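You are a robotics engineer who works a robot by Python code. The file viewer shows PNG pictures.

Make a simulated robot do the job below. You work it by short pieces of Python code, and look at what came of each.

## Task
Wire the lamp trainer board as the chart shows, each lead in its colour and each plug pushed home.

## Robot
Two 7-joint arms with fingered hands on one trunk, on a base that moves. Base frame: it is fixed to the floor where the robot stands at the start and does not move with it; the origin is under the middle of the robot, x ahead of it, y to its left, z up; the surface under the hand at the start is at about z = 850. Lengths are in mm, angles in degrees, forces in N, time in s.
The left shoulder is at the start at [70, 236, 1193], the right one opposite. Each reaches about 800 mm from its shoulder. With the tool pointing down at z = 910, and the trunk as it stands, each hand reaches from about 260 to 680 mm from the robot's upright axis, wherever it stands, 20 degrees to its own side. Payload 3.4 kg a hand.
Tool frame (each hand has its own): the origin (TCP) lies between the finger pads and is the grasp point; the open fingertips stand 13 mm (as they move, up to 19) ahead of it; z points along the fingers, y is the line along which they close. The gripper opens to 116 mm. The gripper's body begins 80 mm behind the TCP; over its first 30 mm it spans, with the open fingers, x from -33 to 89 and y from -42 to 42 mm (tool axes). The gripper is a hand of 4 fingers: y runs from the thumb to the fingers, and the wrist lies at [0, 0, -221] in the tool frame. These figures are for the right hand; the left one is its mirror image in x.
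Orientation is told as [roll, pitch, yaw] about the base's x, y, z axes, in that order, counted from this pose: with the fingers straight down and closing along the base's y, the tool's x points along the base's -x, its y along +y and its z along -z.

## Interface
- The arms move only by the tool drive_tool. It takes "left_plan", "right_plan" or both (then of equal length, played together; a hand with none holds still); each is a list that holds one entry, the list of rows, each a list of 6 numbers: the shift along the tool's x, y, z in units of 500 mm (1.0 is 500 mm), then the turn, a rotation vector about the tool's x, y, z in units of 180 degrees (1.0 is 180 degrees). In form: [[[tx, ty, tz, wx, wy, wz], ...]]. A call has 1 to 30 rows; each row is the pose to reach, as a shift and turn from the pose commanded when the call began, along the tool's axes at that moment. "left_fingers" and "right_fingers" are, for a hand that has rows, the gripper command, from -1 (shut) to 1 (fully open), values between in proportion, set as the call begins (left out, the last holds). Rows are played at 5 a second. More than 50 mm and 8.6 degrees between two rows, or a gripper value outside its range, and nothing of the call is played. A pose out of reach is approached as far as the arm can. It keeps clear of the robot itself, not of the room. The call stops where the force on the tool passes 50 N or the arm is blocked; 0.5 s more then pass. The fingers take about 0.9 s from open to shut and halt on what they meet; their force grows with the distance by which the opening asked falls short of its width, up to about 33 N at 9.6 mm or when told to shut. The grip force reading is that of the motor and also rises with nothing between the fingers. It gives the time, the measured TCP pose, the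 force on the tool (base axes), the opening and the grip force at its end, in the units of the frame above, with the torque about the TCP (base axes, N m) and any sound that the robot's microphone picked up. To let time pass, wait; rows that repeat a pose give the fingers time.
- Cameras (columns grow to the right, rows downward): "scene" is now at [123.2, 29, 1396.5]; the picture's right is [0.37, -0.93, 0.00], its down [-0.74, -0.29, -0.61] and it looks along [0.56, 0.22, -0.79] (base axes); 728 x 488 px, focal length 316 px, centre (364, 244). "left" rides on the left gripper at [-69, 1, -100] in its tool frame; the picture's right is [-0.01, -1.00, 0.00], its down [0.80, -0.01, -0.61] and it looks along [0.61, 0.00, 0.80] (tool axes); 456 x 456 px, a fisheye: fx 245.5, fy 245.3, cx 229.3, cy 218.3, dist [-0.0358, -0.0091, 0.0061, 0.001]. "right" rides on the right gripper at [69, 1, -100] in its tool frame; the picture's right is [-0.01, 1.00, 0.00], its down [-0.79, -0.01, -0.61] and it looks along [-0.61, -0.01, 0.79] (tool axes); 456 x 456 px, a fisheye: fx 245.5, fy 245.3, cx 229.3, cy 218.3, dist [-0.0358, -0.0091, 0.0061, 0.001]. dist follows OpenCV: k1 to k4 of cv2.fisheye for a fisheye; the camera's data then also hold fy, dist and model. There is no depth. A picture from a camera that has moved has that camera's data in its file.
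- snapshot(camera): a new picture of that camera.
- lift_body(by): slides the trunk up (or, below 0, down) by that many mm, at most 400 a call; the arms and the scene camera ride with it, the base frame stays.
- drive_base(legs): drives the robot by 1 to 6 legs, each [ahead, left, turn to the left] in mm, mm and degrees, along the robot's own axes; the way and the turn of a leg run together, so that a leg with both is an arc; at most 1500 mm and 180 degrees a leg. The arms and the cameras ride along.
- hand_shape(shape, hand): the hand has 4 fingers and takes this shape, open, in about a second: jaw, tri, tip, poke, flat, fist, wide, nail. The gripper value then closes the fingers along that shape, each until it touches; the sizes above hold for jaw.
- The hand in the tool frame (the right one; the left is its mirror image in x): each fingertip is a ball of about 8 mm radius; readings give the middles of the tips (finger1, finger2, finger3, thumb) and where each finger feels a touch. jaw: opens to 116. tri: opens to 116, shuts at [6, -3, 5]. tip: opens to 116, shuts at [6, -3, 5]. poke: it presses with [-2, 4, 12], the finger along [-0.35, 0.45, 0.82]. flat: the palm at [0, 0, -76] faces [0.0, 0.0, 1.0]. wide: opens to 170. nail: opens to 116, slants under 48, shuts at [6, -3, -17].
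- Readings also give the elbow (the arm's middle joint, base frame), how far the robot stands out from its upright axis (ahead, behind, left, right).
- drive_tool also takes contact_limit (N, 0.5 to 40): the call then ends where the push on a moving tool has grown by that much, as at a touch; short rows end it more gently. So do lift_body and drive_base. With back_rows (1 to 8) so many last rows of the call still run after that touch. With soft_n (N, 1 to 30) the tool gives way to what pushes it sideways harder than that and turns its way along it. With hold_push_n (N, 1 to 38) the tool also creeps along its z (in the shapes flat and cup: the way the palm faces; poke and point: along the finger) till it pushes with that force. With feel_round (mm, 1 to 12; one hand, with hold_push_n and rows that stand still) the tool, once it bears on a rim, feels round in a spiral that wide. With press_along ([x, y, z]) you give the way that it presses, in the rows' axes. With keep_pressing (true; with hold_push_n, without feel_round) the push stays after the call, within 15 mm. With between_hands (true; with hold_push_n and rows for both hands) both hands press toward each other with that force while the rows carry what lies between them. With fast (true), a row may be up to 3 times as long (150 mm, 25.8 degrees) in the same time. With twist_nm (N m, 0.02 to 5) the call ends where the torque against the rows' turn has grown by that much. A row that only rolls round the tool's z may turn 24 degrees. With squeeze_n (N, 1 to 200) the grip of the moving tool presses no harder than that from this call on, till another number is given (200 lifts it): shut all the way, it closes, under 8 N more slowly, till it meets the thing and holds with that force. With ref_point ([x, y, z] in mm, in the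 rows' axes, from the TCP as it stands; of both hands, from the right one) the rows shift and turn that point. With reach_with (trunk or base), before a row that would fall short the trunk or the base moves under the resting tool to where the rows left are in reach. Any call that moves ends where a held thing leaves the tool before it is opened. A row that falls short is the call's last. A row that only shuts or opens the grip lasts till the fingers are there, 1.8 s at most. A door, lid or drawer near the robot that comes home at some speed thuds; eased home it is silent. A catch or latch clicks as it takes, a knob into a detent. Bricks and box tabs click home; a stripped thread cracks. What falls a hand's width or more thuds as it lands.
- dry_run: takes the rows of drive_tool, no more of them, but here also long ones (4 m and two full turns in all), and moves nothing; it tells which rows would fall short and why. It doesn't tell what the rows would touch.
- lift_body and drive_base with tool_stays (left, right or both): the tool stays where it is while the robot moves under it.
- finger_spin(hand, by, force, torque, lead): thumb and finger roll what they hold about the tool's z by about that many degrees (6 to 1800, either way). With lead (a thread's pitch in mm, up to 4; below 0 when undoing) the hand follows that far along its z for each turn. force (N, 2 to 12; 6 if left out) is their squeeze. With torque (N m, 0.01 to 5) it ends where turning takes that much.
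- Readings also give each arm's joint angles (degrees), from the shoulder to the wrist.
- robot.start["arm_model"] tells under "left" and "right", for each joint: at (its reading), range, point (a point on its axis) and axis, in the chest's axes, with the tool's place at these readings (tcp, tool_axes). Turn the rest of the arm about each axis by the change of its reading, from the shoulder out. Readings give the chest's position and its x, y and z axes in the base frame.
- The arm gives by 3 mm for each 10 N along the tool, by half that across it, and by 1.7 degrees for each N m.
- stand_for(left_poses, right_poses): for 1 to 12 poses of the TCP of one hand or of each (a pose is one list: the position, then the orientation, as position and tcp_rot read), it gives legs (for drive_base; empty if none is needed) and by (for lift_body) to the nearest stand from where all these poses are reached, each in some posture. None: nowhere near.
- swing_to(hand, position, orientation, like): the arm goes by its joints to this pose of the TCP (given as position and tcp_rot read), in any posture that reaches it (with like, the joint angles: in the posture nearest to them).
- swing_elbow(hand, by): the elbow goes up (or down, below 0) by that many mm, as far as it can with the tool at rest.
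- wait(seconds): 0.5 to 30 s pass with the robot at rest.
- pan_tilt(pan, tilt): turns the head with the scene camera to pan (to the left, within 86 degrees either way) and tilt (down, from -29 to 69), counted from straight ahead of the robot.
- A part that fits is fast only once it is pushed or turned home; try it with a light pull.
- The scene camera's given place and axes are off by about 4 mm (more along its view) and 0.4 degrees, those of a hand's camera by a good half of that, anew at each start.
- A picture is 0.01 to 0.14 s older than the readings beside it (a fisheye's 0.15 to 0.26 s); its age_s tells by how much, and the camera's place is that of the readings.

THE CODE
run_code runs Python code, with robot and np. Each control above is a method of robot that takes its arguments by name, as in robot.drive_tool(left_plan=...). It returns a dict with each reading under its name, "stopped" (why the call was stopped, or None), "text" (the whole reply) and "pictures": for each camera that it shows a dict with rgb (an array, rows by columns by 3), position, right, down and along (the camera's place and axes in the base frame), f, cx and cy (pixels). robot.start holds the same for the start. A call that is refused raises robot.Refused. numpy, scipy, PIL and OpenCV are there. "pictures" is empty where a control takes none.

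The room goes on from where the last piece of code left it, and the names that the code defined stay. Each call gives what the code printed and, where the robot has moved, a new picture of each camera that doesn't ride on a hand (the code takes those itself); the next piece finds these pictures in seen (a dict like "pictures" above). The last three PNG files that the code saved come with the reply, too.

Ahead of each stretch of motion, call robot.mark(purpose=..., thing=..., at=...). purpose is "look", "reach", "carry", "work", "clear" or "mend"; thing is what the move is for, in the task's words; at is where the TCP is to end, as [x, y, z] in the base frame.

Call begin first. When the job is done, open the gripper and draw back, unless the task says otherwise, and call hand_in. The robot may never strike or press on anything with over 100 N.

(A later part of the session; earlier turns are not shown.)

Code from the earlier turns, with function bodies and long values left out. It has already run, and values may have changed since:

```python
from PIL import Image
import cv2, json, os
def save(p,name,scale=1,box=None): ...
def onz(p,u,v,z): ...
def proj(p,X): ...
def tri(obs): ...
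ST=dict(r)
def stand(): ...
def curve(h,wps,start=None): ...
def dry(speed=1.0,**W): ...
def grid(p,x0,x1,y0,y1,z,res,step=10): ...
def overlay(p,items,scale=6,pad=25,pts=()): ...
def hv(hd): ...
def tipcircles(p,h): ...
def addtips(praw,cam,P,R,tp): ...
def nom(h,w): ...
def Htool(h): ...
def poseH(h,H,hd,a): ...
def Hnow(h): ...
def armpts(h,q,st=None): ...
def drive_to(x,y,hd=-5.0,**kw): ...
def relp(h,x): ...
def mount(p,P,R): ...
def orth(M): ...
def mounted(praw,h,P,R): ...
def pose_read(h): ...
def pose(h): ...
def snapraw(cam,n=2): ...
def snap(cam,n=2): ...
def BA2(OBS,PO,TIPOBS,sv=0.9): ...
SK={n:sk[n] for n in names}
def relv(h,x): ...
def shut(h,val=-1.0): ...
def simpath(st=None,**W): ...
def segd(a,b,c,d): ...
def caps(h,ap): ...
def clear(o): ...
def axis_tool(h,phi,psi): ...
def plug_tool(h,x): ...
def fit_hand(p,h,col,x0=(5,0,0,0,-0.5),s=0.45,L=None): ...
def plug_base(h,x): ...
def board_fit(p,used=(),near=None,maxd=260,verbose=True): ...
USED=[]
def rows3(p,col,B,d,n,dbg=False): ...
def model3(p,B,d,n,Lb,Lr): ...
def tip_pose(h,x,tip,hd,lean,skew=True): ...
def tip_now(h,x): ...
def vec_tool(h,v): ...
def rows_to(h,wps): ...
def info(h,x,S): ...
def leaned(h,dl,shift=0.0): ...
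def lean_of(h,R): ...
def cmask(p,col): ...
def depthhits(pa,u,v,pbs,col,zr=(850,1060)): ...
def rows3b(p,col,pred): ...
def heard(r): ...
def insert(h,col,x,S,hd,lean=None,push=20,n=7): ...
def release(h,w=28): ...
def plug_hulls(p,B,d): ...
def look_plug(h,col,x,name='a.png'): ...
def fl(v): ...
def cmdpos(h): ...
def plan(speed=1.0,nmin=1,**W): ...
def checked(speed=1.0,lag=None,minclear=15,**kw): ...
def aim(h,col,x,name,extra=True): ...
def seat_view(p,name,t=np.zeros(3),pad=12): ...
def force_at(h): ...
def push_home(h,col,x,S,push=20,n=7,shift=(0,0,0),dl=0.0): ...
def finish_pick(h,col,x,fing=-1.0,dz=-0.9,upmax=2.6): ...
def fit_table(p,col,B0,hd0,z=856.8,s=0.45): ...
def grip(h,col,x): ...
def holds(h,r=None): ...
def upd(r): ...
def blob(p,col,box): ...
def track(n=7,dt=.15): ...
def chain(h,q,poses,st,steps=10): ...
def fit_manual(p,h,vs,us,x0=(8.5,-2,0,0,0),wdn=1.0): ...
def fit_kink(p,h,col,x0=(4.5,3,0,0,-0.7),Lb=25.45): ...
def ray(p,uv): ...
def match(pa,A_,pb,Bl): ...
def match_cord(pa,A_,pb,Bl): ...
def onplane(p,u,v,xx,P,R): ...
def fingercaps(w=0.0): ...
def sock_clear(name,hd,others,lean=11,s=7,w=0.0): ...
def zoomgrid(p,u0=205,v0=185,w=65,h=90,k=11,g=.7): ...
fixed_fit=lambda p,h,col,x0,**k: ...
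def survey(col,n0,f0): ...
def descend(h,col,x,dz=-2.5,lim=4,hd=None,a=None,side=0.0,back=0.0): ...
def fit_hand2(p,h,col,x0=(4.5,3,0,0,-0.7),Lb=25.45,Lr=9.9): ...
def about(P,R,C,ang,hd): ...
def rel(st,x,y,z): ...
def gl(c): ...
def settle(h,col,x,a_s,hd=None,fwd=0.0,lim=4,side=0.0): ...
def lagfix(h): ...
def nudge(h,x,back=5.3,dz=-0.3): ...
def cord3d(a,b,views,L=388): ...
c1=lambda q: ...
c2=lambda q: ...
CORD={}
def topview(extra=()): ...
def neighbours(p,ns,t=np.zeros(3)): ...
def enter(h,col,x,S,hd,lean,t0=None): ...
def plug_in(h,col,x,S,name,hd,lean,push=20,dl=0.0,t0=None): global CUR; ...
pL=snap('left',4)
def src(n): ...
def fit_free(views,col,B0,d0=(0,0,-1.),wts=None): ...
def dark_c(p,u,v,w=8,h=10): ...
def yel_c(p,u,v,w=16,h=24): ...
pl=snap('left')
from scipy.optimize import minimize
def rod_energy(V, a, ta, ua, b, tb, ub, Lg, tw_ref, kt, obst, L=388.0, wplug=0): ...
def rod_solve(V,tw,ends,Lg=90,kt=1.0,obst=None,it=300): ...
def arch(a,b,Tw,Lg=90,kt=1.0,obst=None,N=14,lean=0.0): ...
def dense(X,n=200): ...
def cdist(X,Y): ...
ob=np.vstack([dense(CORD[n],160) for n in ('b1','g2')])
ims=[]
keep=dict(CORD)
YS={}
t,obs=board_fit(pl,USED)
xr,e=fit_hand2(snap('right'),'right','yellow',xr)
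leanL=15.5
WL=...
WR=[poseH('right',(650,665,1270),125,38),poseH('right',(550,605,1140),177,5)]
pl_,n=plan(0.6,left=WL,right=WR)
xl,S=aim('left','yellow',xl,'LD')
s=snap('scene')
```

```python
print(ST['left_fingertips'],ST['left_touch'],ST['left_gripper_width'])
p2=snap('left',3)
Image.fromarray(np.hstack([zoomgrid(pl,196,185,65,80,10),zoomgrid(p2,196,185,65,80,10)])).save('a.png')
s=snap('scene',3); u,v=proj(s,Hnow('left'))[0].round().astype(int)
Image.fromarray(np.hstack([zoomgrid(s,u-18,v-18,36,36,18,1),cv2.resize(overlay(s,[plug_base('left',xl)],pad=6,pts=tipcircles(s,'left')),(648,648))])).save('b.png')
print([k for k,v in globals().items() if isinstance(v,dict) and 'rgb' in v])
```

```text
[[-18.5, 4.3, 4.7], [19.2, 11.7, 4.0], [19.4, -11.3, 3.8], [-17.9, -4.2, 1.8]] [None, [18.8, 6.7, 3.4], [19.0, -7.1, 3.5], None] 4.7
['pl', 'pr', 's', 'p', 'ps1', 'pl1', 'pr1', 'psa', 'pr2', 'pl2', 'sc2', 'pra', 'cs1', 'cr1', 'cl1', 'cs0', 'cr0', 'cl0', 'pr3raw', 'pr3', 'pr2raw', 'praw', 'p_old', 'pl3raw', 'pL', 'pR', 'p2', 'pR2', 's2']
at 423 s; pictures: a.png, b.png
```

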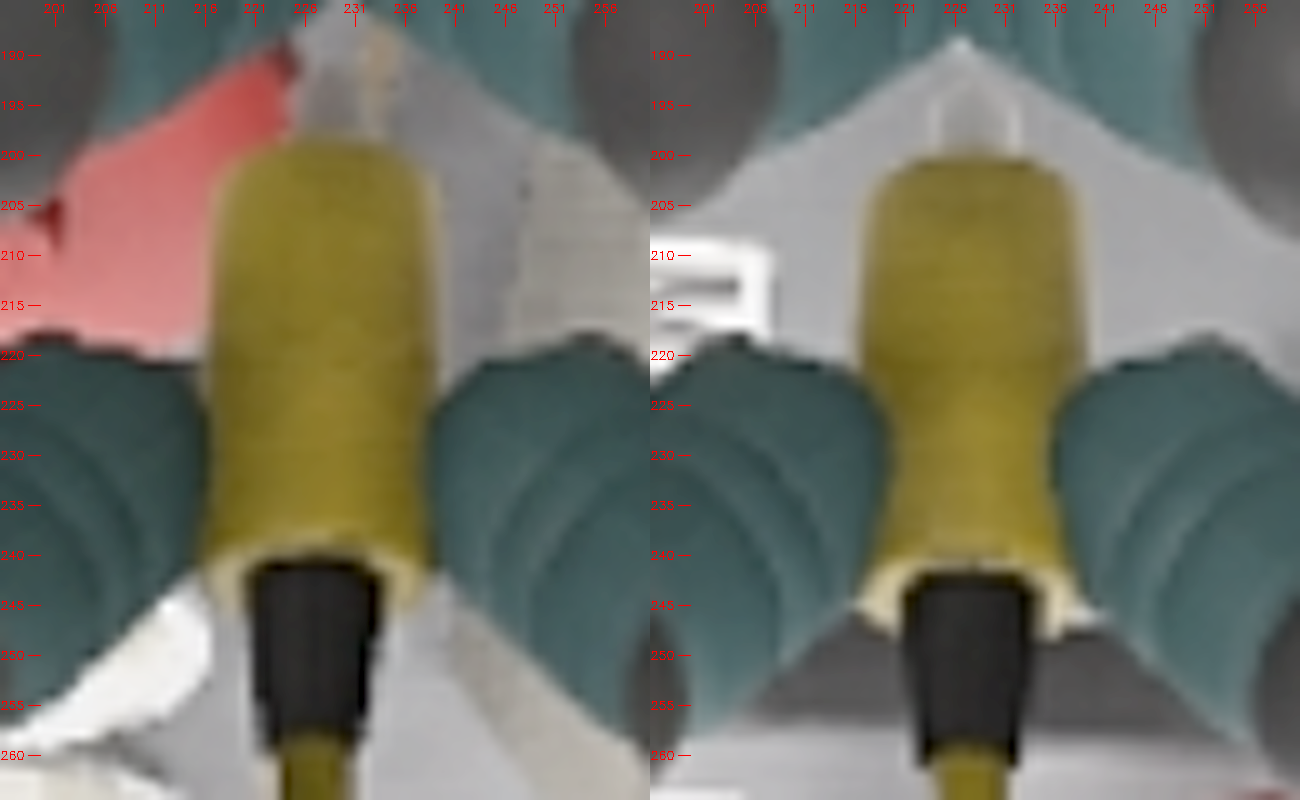

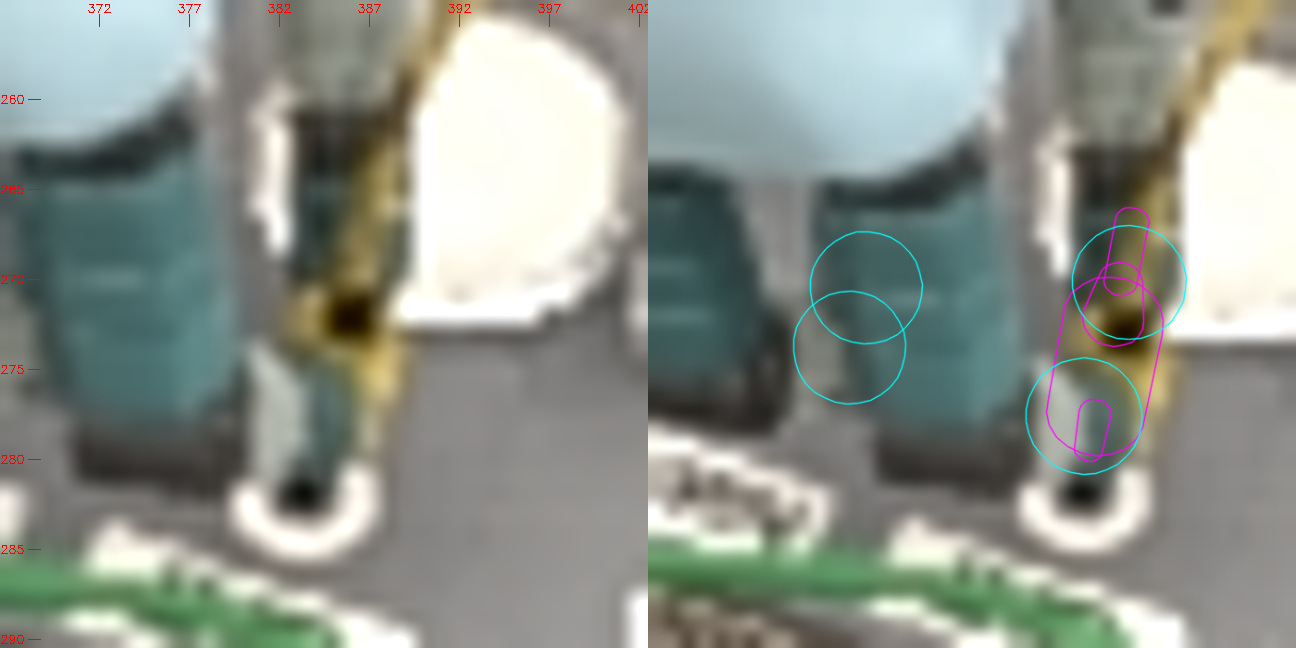

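```python
pr=snap('right',3)
Image.fromarray(np.hstack([zoomgrid(pL,201,185,55,80,9),zoomgrid(p2,201,185,55,80,9),zoomgrid(pr,205,185,55,80,9)])).save('a.png')
ims=[]
for n_ in (-0.3,-1.5,-2.5,-3.5):
    x0=xl.copy(); x0[4]=n_; x_,e=fit_hand2(p2,'left','yellow',x0); print(n_,x_,e,'tip',tip_now('left',x_)-S,plug_base('left',x_)[1])
    ims.append(np.vstack([cv2.resize(overlay(p2,[plug_base('left',x_)],pad=3),(400,400)),cv2.resize(overlay(s,[plug_base('left',x_)],pad=1),(400,400))]))
Image.fromarray(np.hstack(ims)).save('b.png')
```

```text
-0.3 [ 6.88  1.38 -0.02 -0.49 -0.3 ] [-0.    0.01 -0.07 12.  ] tip [-2.05 -0.92 12.73] [-0.01  0.05 -1.  ]
-1.5 [ 6.1   2.44 -0.02 -0.49 -1.5 ] [-0.    0.02 -0.09 12.  ] tip [-2.06 -1.53 11.9 ] [-0.01  0.07 -1.  ]
-2.5 [ 5.5   3.33 -0.03 -0.48 -2.5 ] [-0.    0.02 -0.11 12.  ] tip [-2.06 -2.02 11.23] [-0.01  0.09 -1.  ]
-3.5 [ 4.95  4.23 -0.03 -0.48 -3.5 ] [ 0.    0.02 -0.12 12.  ] tip [-2.07 -2.49 10.58] [-0.01  0.1  -0.99]
at 423 s; pictures: a.png, b.png
```

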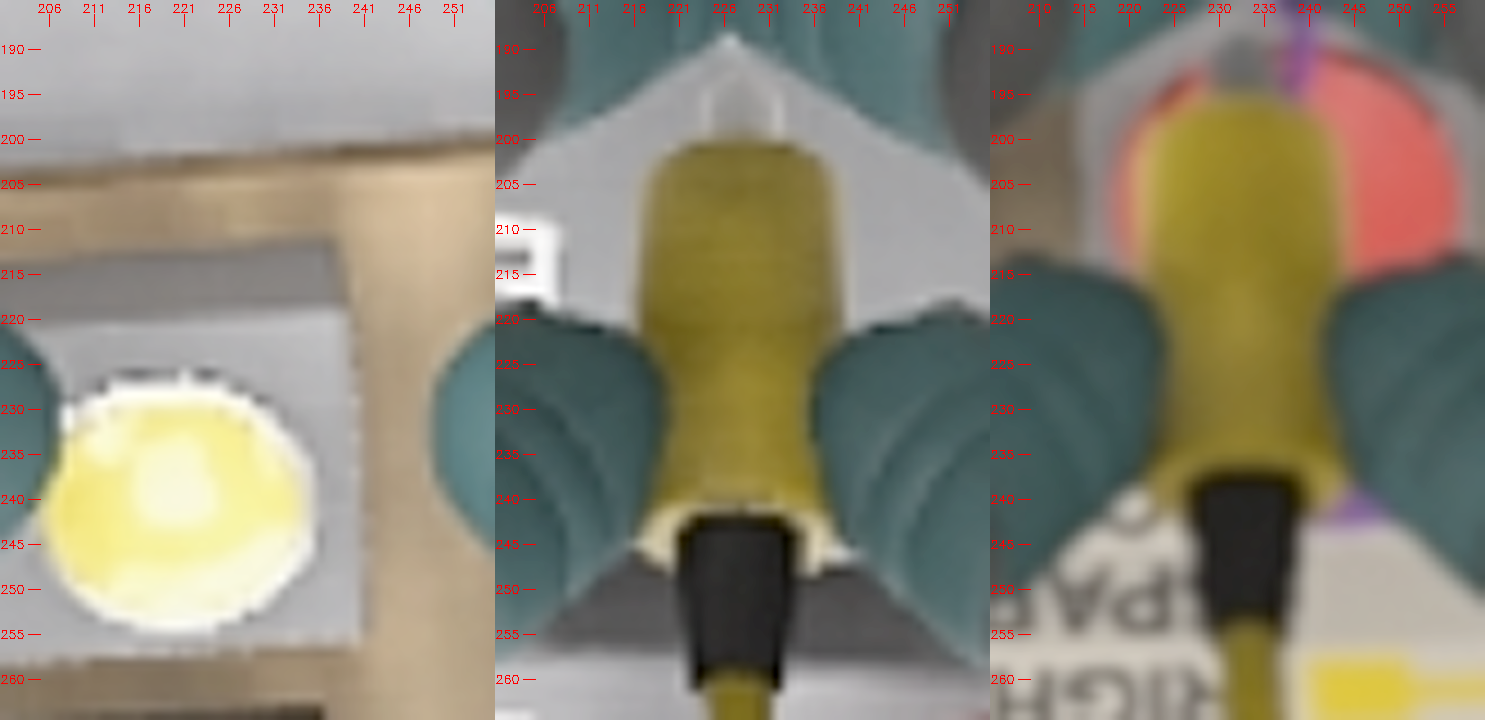

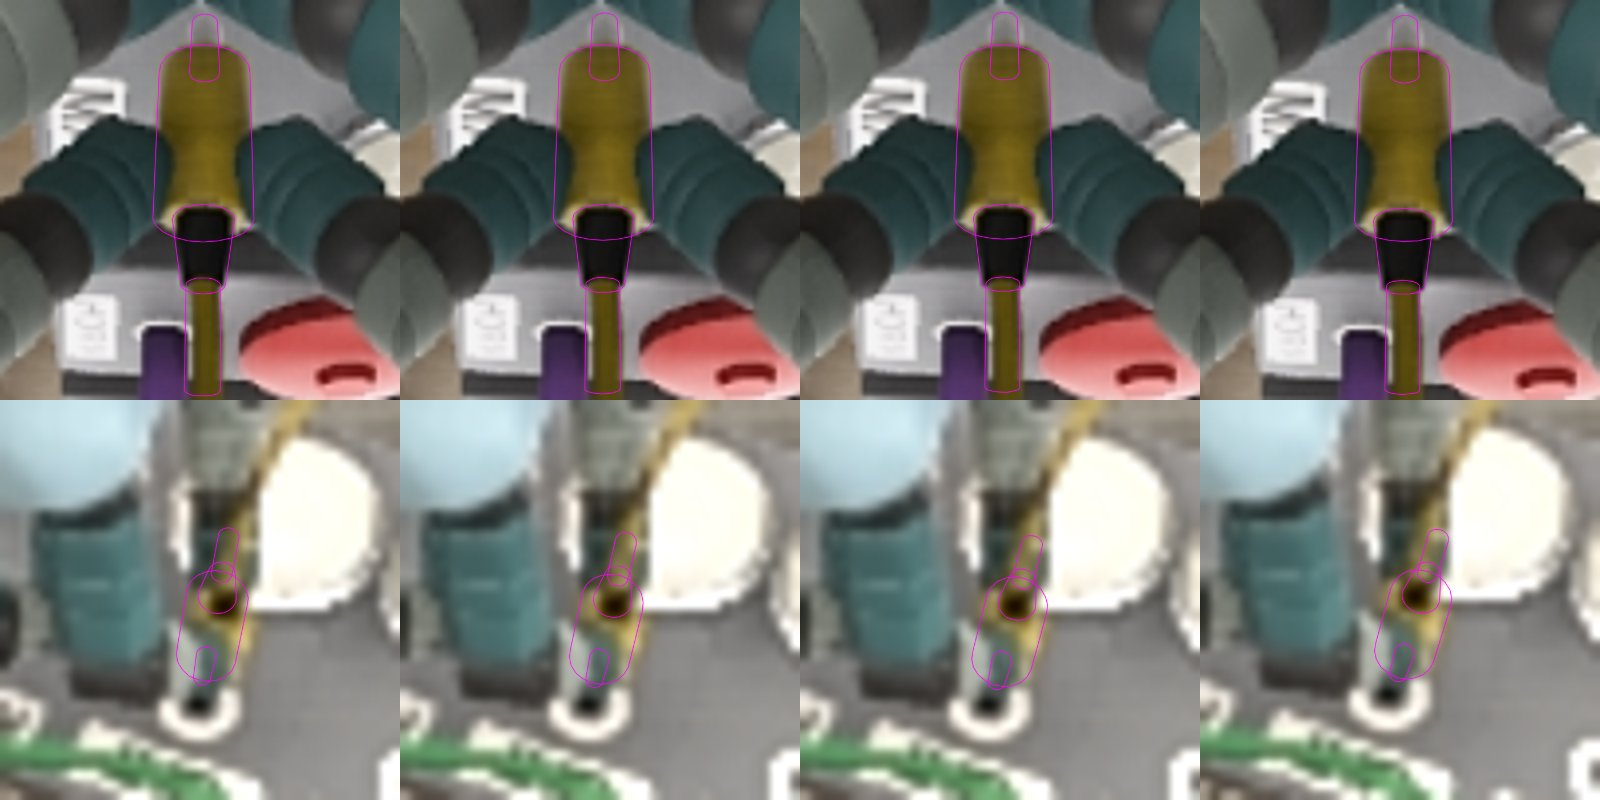

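```python
x0=xl.copy(); x0[4]=-1.5; xl,e=fit_hand2(p2,'left','yellow',x0)
print(lagfix('left'))
ok=plug_in('left','yellow',xl,S+lagfix('left')+[0,0.5,0],'LD',90,16,dl=-2,t0=S-SK['LD']); print(ok,USED)
```

```text
[-0.49 -0.32 -0.  ]
enter [-0.1 -0.3 -2.5] [ 6.55  2.86 -0.12 -0.67 -1.5 ] F [-0.1, 0.8, 5.5] False [] [None, [18.8, 7.3, 3.9], [19.1, -6.5, 3.7], None]
push [-0.2 -0.4 -8.6] [ 7.09 -0.78  0.5  -0.57 -1.5 ] [-0.5, 2.3, 15.9] None ['heard: snap'] push acts 0 mm from the pinch toward the free pair (Fz 15.9) lean 14.6
True ['4', 'RT', '2', 'LF', '10', 'H', 'RF', '5', 'RM', '1', '7', 'LD']
at 426 s; pictures: scene, b.png, a.png
```

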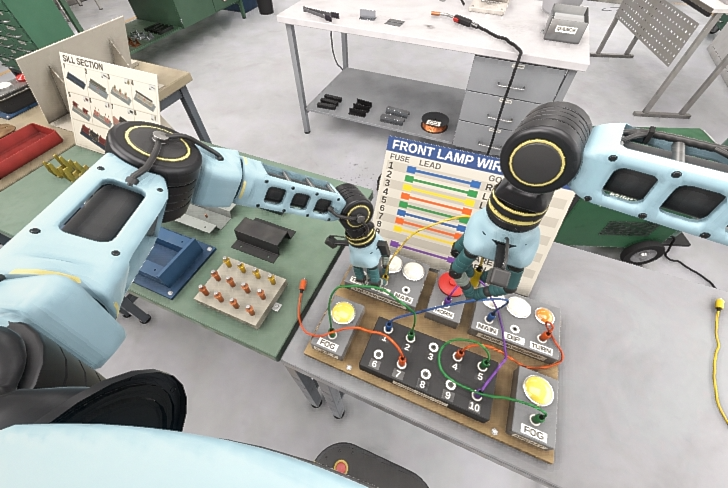

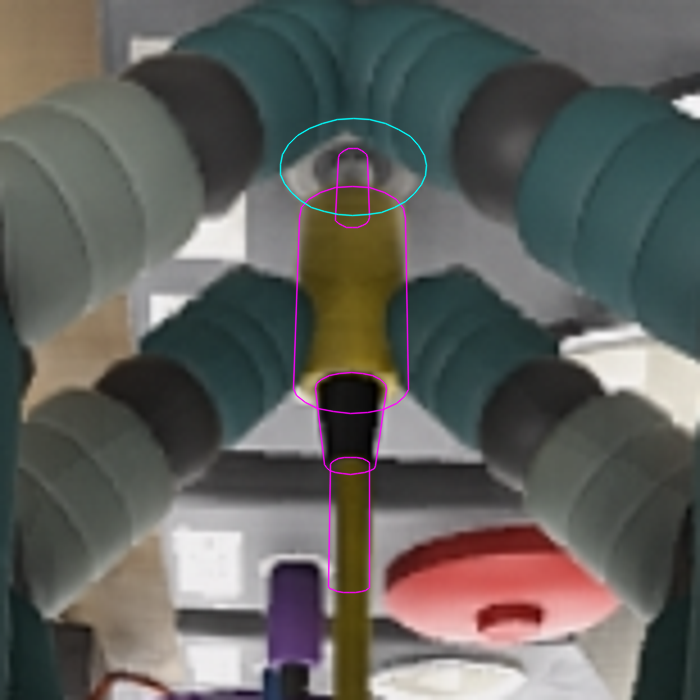

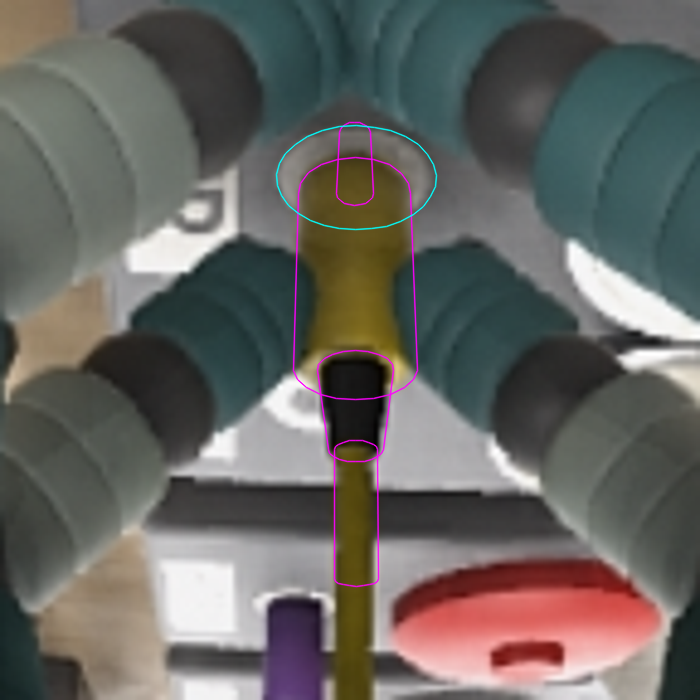

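```python
H=Hnow('left')
robot.mark(purpose="clear",thing="yellow plug in LEFT DIP",at=fl(poseH('left',(632,850,1020),85,-8)[0]))
r=release('left',26); print(heard(r),ST['left_wrist_force'])
p=snap('left'); a1=seat_view(p,'LD',S-SK['LD'])
if not heard(r):
    r=checked(left=[poseH('left',H+[0,25,50],90,-14),poseH('left',(632,850,1020),85,-8)],speed=0.6)
pl=snap('left'); s=snap('scene',3); save(pl,'l.png',2); save(s,'s.png',2)
Image.fromarray(np.hstack([a1,seat_view(pl,'LD',S-SK['LD'])])).save('a.png')
```

```text
[] [0.7, 0.5, 0.0]
left [632.6, 867.0, 1022.1] [0.1, 7.8, 85.0] F [-0.7, 0.2, -0.1] w 26.7 g 0.0 q [98.0, 50.0, -120.0, 95.0, -79.0, 61.0, 38.0]
t 429.5 stopped None chest [131.0, 669.9, 1348.6] ['right_touch: [-, [-18.8, 8.0, 4.6], [-19.9, -5.5, 4.0], -]', "left joints allow a turn about the tool's z of: [210.0, -140.0]"]
at 430 s; pictures: scene, l.png, s.png, a.png
```

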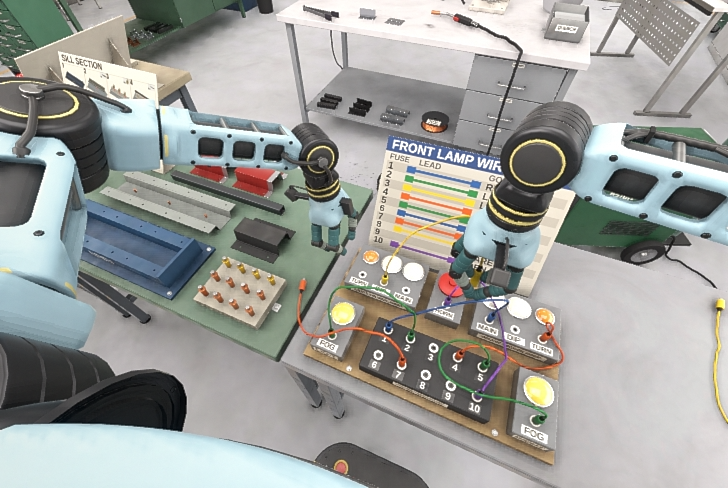

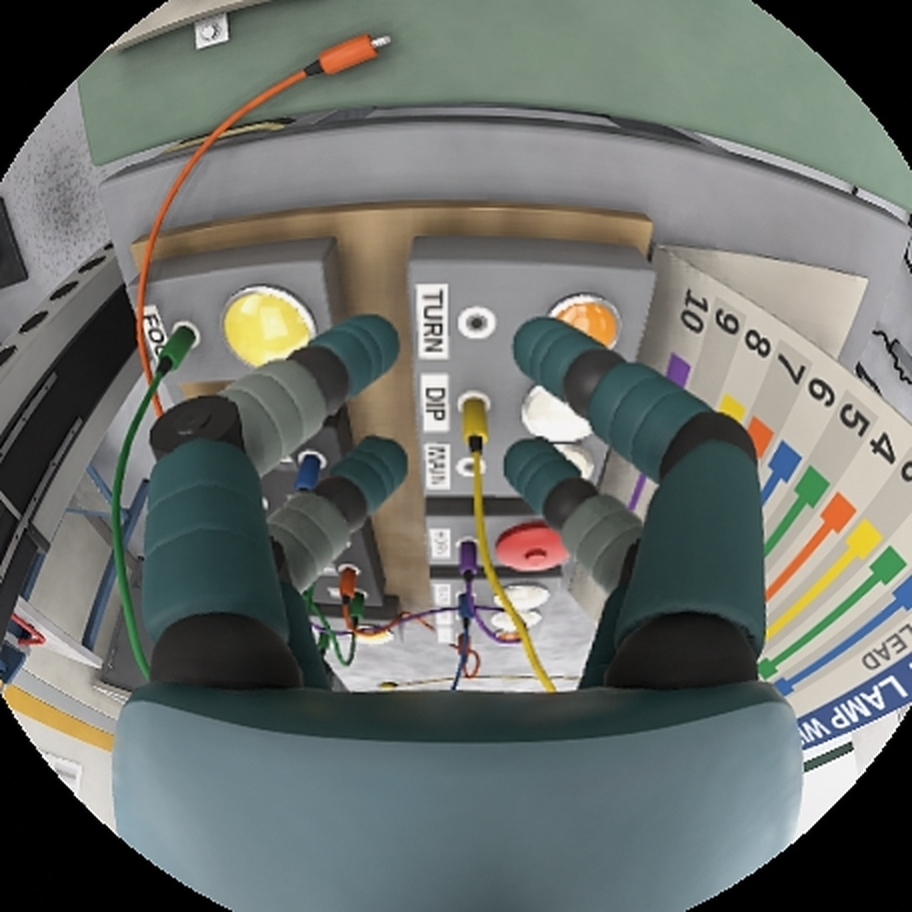

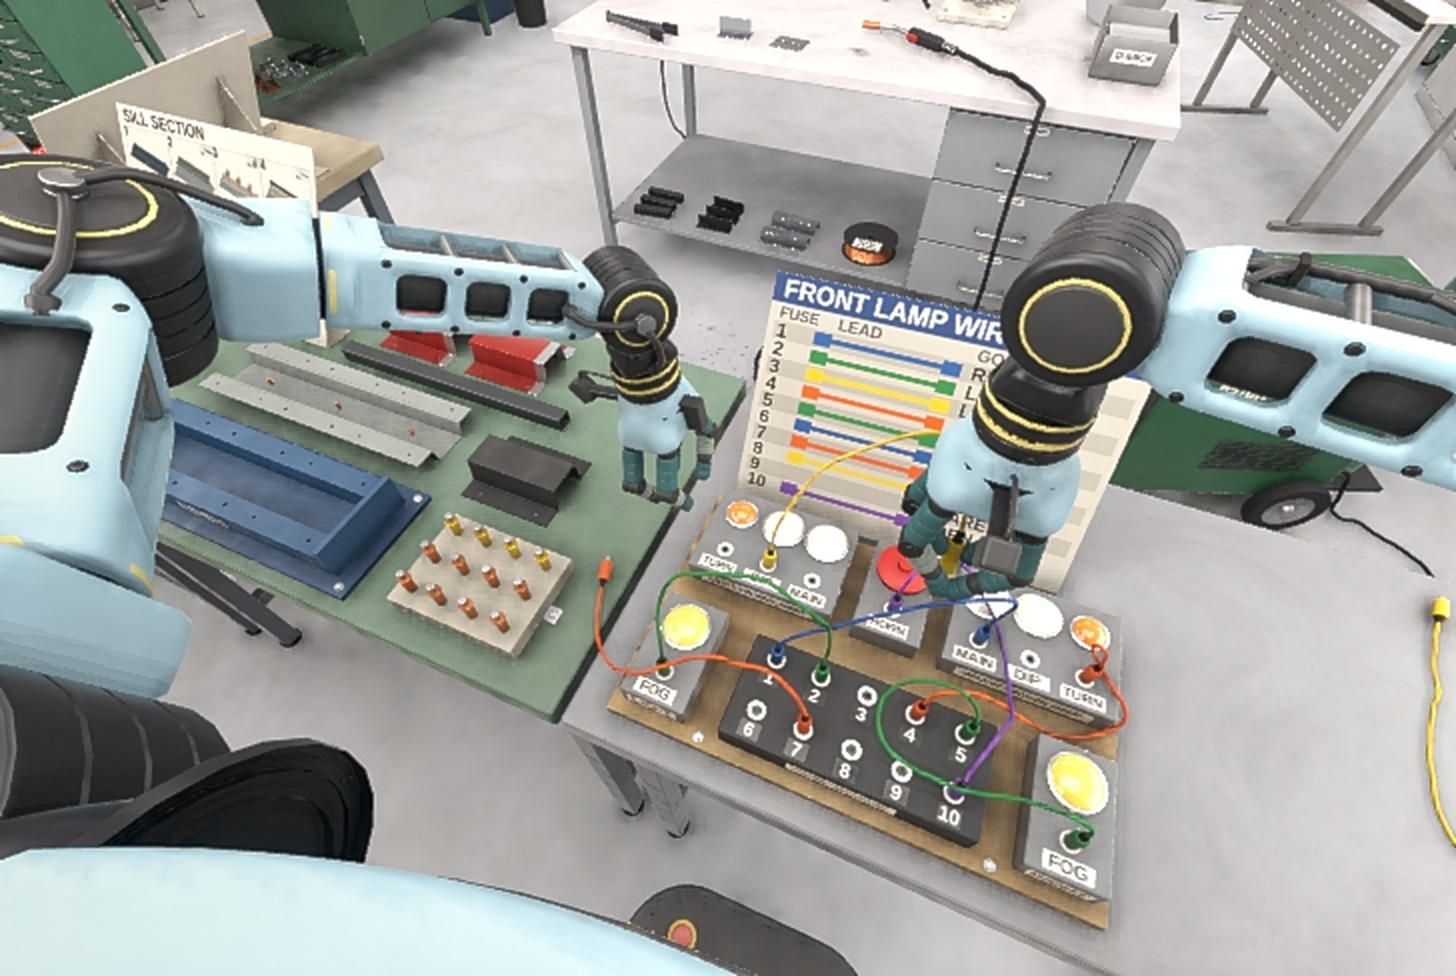

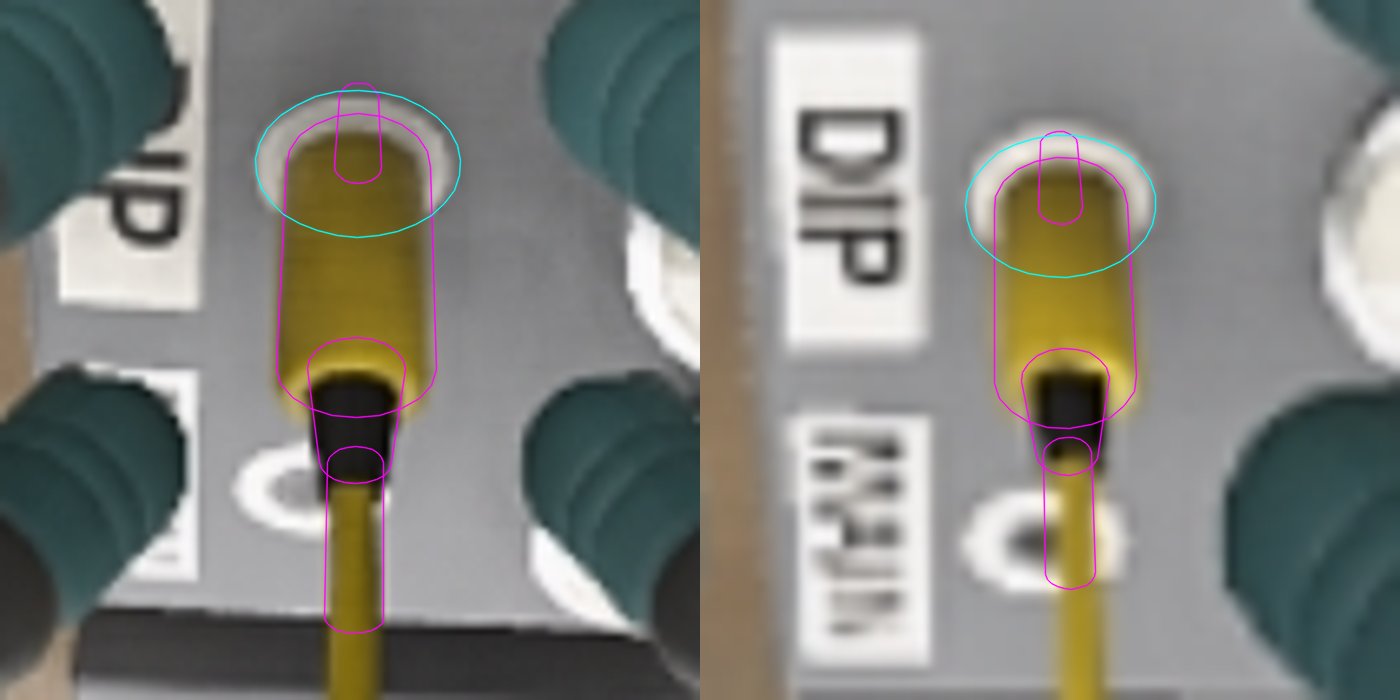

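```python
t,obs=board_fit(pl,USED,maxd=330)
Image.fromarray(np.hstack([cv2.resize(seat_view(pl,n,t,pad=8),(480,480)) for n in ('LD','LF','H')])).save('a.png')
Xa,e=tri([(pl,162,32.5),(s,302,290.5)]); print(Xa,e)
for z in (850,853,856.8,860):
    x1,e1=fit_table(pl,'orange',onz(pl,162,32.5,z)[:2],12,z=z); x2,e2=fit_table(s,'orange',onz(s,302,290.5,z)[:2],12,z=z); print(z,x1,round(e1,3),x2,round(e2,3))
Image.fromarray(grid(s,380,760,780,1100,852,.4,20)).save('b.png')
```

```text
board shift [ 1.74  1.09 -0.07] [('LT', 0.87, [-0.1, 0.1])]
[574.7  957.23 850.68] [0.7270188065435237, 0.7270188065438773]
850 [575.01 959.42  13.21] 0.09 [576.76 960.17  13.33] 0.128
853 [575.5  959.25  13.23] 0.08 [575.33 958.98  13.34] 0.124
856.8 [576.12 959.03  13.26] 0.069 [573.51 957.48  13.34] 0.12
860 [576.63 958.84  13.31] 0.063 [571.93 956.17  13.43] 0.117
at 430 s; pictures: a.png, b.png
```

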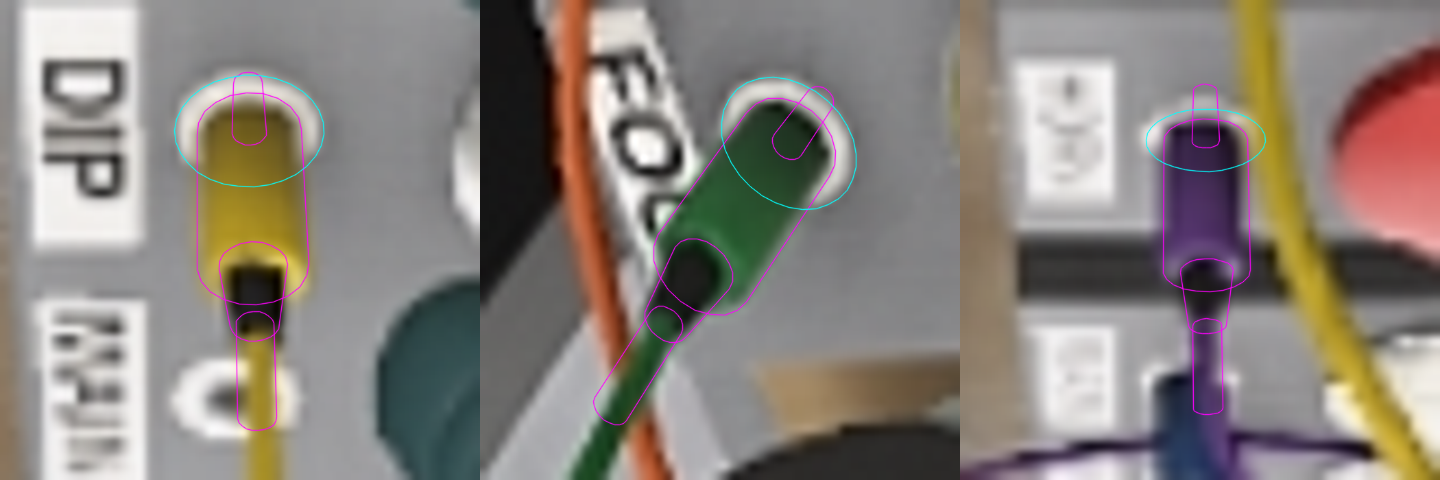

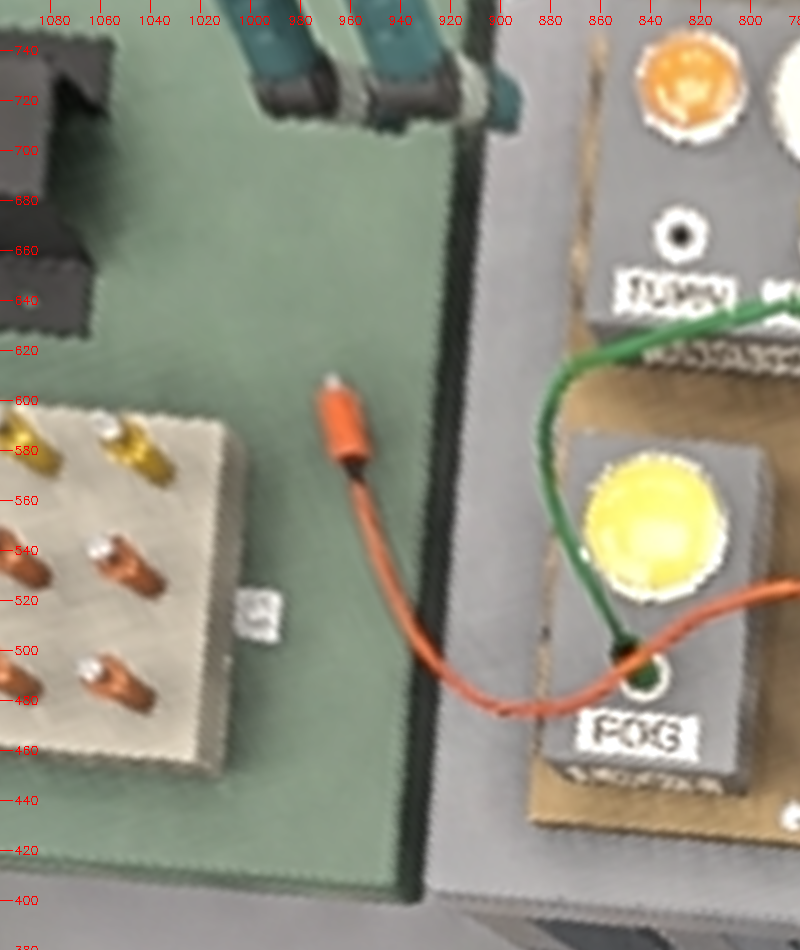

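```python
def rod_energy(V,a,ta,ua,b,tb,ub,Lg,tw_ref,kt,obst,L=388.,wplug=0):
    B=V.shape[0]; X=np.concatenate([np.broadcast_to(a,(B,1,3)),V,np.broadcast_to(b,(B,1,3))],1); N=X.shape[1]-1; l=L/N
    E=np.diff(X,axis=1); ln=np.linalg.norm(E,axis=2); T=E/ln[...,None]
    T=np.concatenate([np.broadcast_to(ta,(B,1,3)),T,np.broadcast_to(tb,(B,1,3))],1)
    c=np.clip((T[:,:-1]*T[:,1:]).sum(2),-1,1); ph2=np.arccos(c)**2; wv=np.ones(N+1); wv[[0,-1]]=2
    e=(ph2*wv).sum(1)/(2*l)+((ln-l)**2).sum(1)*0.02+V[...,2].sum(1)*l/Lg**3
    u=np.broadcast_to(ua,(B,3)).copy()
    for i in range(N+1):
        t0,t1=T[:,i],T[:,i+1]; u=u-((u*t1).sum(1)/(1+c[:,i]))[:,None]*(t0+t1)
    tw=np.arctan2((np.cross(u,ub)*tb).sum(1),(u*ub).sum(1)); tw=tw_ref+(tw-tw_ref+np.pi)%(2*np.pi)-np.pi
    e=e+kt*tw**2/(2*L)+(np.minimum(V[...,2]-905,0)**2).sum(1)*1e-3
    if obst is not None:
        M=np.concatenate([X[:,:-1]+E*f for f in np.arange(6)/6],1)
        k=np.linalg.norm(M[0][:,None]-obst[None,:,:3],axis=2)<obst[None,:,3]+1; i,j=np.nonzero(k)
        if len(i): e=e+(np.minimum(np.linalg.norm(M[:,i]-obst[j,:3],axis=2)-obst[j,3],0)**2).sum(1)*3e-5
    return e,tw
def rod_step(V,tw,ends,Lg=85,kt=1.0,obst=None,lim=5.0,it=120):
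    n=V.size; I=np.vstack([np.zeros(n),np.eye(n)*1e-3,-np.eye(n)*1e-3])
    def fg(v):
        e,t=rod_energy((v+I).reshape(2*n+1,-1,3),*ends,Lg,tw,kt,obst); return e[0]*1e3,(e[1:n+1]-e[n+1:])/2e-3*1e3
    v=V.ravel(); o=minimize(fg,v,jac=True,method='L-BFGS-B',bounds=np.c_[v-lim,v+lim],options=dict(maxiter=it,maxcor=20,ftol=1e-12,gtol=1e-5)); V2=o.x.reshape(-1,3)
    return V2,rod_energy(V2[None],*ends,Lg,tw,kt,obst)[1][0],np.abs(V2-V).max()
def cordobs(ns,r=8): return np.vstack([np.c_[dense(CORD[n],120),np.full(120,r)] for n in ns])
def handobs(h,P,R):
    sx=1 if h=='right' else -1; o=[]
    for z in (-90,-105,-120):
        for y in (-22,0,22): o.append([*(P+R@[-sx*12,y,z]),24])
    for z in (-140,-165,-190,-221): o.append([*(P+R@[0,0,z]),38])
    for a,b,r_ in fingercaps(0)[1:3]+fingercaps(0)[4:6]+fingercaps(0)[7:9]+fingercaps(0)[10:]:
        for u in (0.3,0.65,1): q=a+(b-a)*u; o.append([*(P+R@(q*[sx,1,1])),r_+3])
    return np.array(o)
def hand_end(h,x,P,R):
    B,d=plug_tool(h,x); sx=1 if h=='right' else -1; d=R@d; u=R@[sx,0,0.]; u=u-(u@d)*d
    return P+R@B-10*d,d,u/np.linalg.norm(u)
def sim_hand(h,x,fixed,V,tw,W,obs,start=None,Lg=85,kt=1.0,step=6,rest=12):
    at,c=curve(h,W,start); n=int(c*48/step)+2; P,R=at(np.linspace(0,1,n)); out=[]
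    for i in list(range(n))+[n-1]*rest:
        ends=fixed+hand_end(h,x,P[i],R[i]); ho=np.vstack([obs,handobs(h,P[i],R[i])])
        for k in range(3):
            V,tw,mv=rod_step(V,tw,ends,Lg,kt,ho,lim=4.5)
            if mv<4: break
        out.append(np.vstack([fixed[0],V,ends[3]]))
    return V,tw,out
fixed=(SK['LD']+[0,0,35],np.array([0,0,1.]),hv(90))
P,R=pose('right'); eb=hand_end('right',xr,P,R); N=14; u=np.linspace(0,1,N+1)[1:-1]
V=fixed[0]+(eb[0]-fixed[0])*u[:,None]+np.sin(np.pi*u**1.6)[:,None]*[60,0,60.]
obs=cordobs(['b1','g2']); tw=np.radians(195)
for k in range(40): V,tw,mv=rod_step(V,tw,fixed+eb,85,1.0,np.vstack([obs,handobs('right',P,R)]),lim=10)
print(np.degrees(tw),mv,np.round(V)); V0,tw0=V,tw
def draw(p,Xs,scale=2):
    im=cv2.resize(p['rgb'],None,fx=scale,fy=scale,interpolation=cv2.INTER_CUBIC)
    for X in Xs: cv2.polylines(im,[((proj(p,dense(X,60))+.5)*scale).astype(np.int32)],False,(255,0,255),1,cv2.LINE_AA)
    return im
X=np.vstack([fixed[0],V,eb[0]]); pr=snap('right')
Image.fromarray(np.hstack([draw(s,[X])[64:976,500:1200],draw(pl,[X])])).save('a.png'); Image.fromarray(draw(pr,[X])).save('b.png')
```

```text
225.10457540451122 9.511843472864712e-07 [[ 630.  756.  961.]
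 [ 624.  737.  982.]
 [ 620.  714.  995.]
 [ 619.  688. 1006.]
 [ 620.  662. 1016.]
 [ 623.  638. 1030.]
 [ 628.  617. 1047.]
 [ 632.  599. 1068.]
 [ 633.  587. 1092.]
 [ 631.  581. 1119.]
 [ 622.  581. 1146.]
 [ 605.  588. 1166.]
 [ 580.  599. 1173.]]
at 430 s; pictures: a.png, b.png
```

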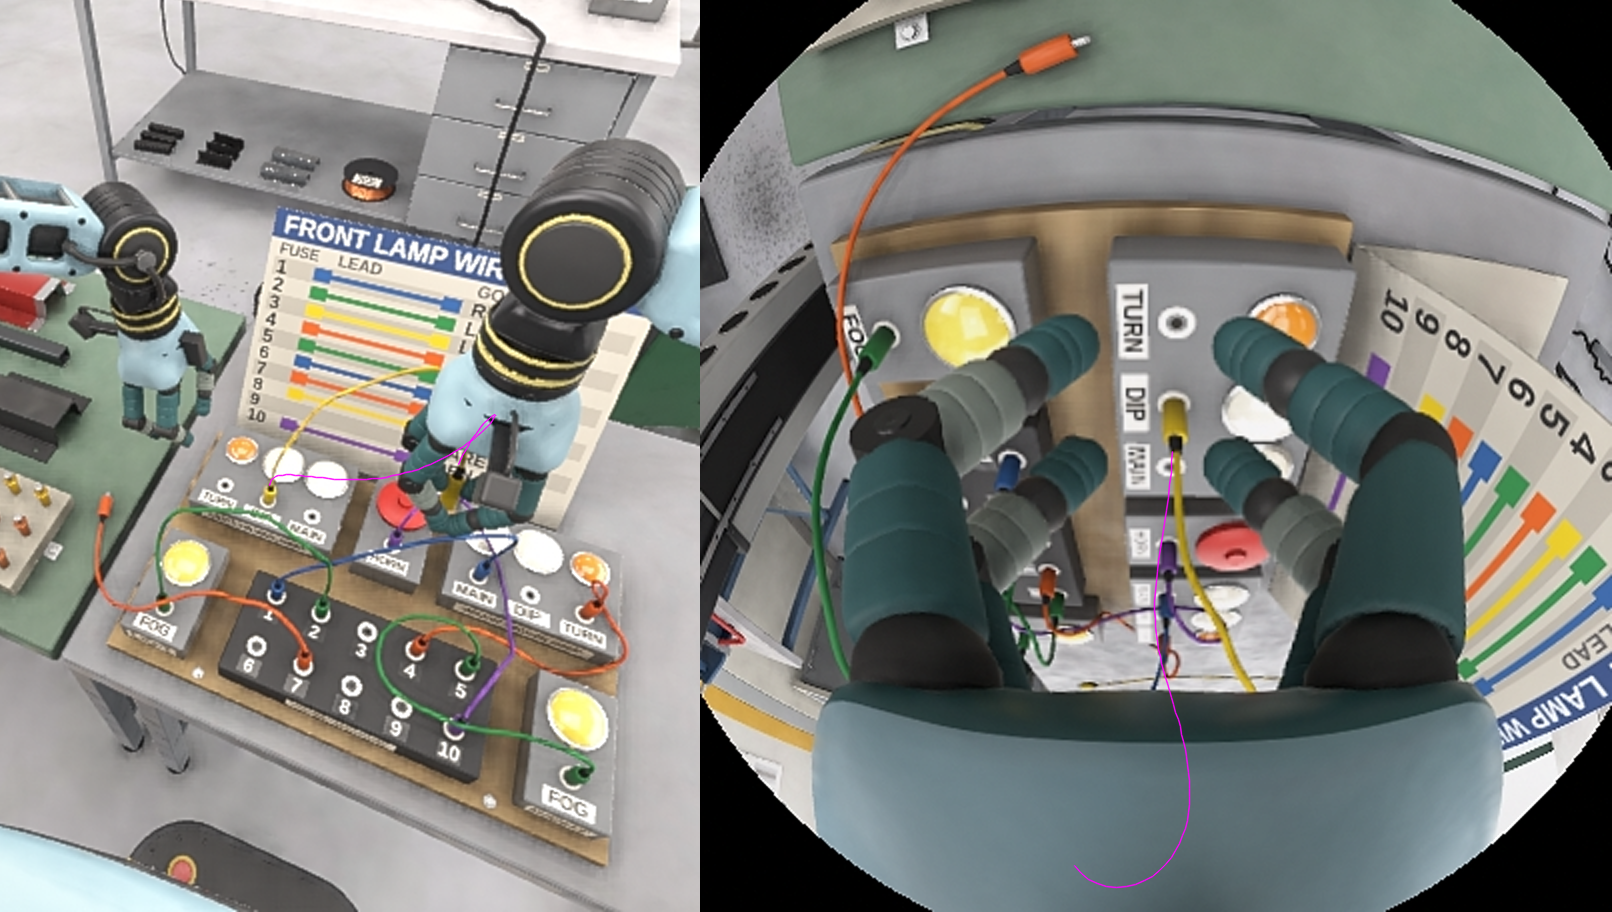

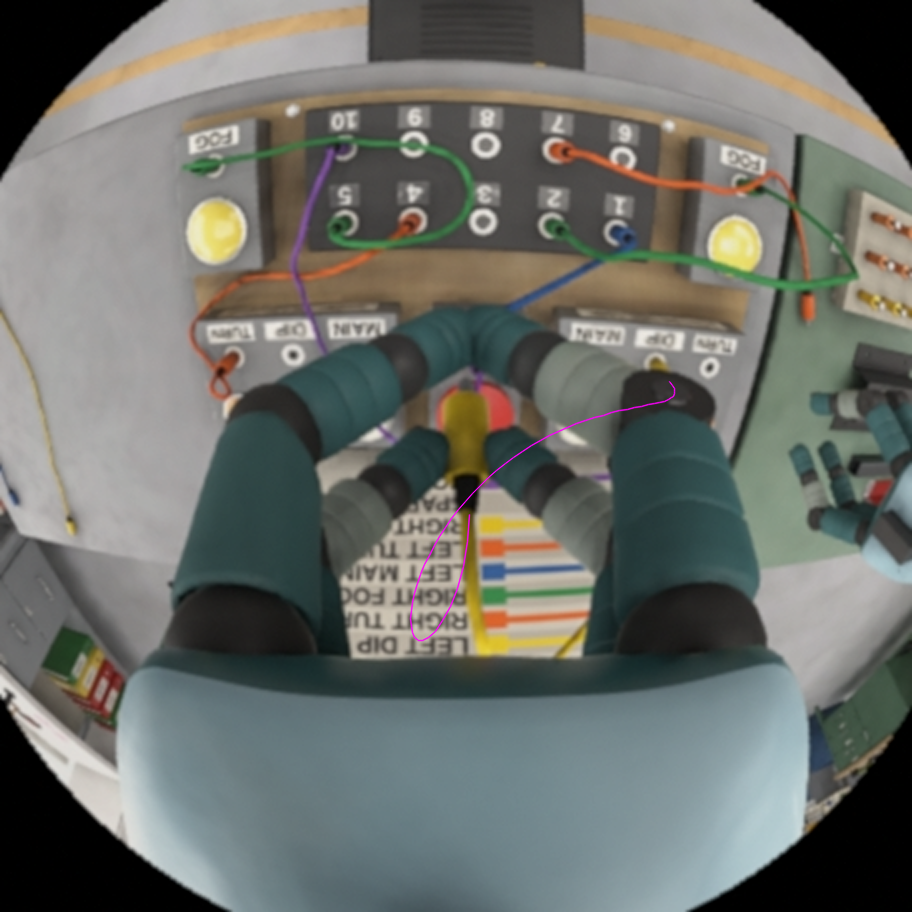

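```python
OBS=[(s,np.array([(772,545),(785,505),(805,476),(850,450),(900,436),(935,432)])/2),(pl,np.array([(476,455),(482,520),(500,590),(525,645),(552,690)])/2),(pr,np.array([(470,510),(475,590),(488,650),(558,657),(583,627)])/2)]
def rms(X):
    D=dense(X,150); return np.sqrt(np.mean(np.concatenate([np.linalg.norm(q[:,None]-proj(p,D)[None],axis=2).min(1)**2*(4 if p is s else 1) for p,q in OBS])))
ho=np.vstack([obs,handobs('right',P,R)]); res=[]
for Lg in (70,85,100,130):
    for kt in (0,.1,.25,.5,1):
        for t_ in (195,-165):
            V=fixed[0]+(eb[0]-fixed[0])*u[:,None]+np.sin(np.pi*u**1.6)[:,None]*[60,0,60.]; tw=np.radians(t_)
            for k in range(25):
                V,tw,mv=rod_step(V,tw,fixed+eb,Lg,kt,ho,lim=10)
                if mv<.05: break
            X=np.vstack([fixed[0],V,eb[0]]); res.append((round(rms(X),1),Lg,kt,t_,round(np.degrees(tw)),X))
res.sort(key=lambda a:a[0])
for a in res[:10]: print(a[:5])
X=res[0][5]; print(np.round(X))
Image.fromarray(np.hstack([draw(s,[X])[64:976,600:1100],draw(pl,[X])[:,250:750],draw(pr,[X])[:,300:800]])).save('a.png')
```

```text
(np.float64(5.9), 85, 1, -165, -29)
(np.float64(6.5), 85, 0.5, -165, -33)
(np.float64(6.5), 100, 0.25, 195, 324)
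(np.float64(7.4), 100, 0.1, 195, 338)
(np.float64(7.5), 85, 0.25, -165, -36)
(np.float64(7.6), 85, 0.1, -165, -37)
(np.float64(7.8), 85, 0, 195, 323)
(np.float64(7.8), 85, 0, -165, -37)
(np.float64(8.1), 130, 0.5, 195, 321)
(np.float64(9.9), 100, 0, 195, 346)
[[ 633.  763.  935.]
 [ 637.  761.  962.]
 [ 645.  753.  987.]
 [ 657.  741. 1010.]
 [ 668.  726. 1031.]
 [ 676.  710. 1051.]
 [ 681.  693. 1072.]
 [ 682.  676. 1094.]
 [ 677.  660. 1117.]
 [ 667.  646. 1138.]
 [ 651.  634. 1158.]
 [ 631.  623. 1173.]
 [ 606.  614. 1180.]
 [ 579.  608. 1176.]
 [ 559.  606. 1157.]]
at 430 s; pictures: a.png
```

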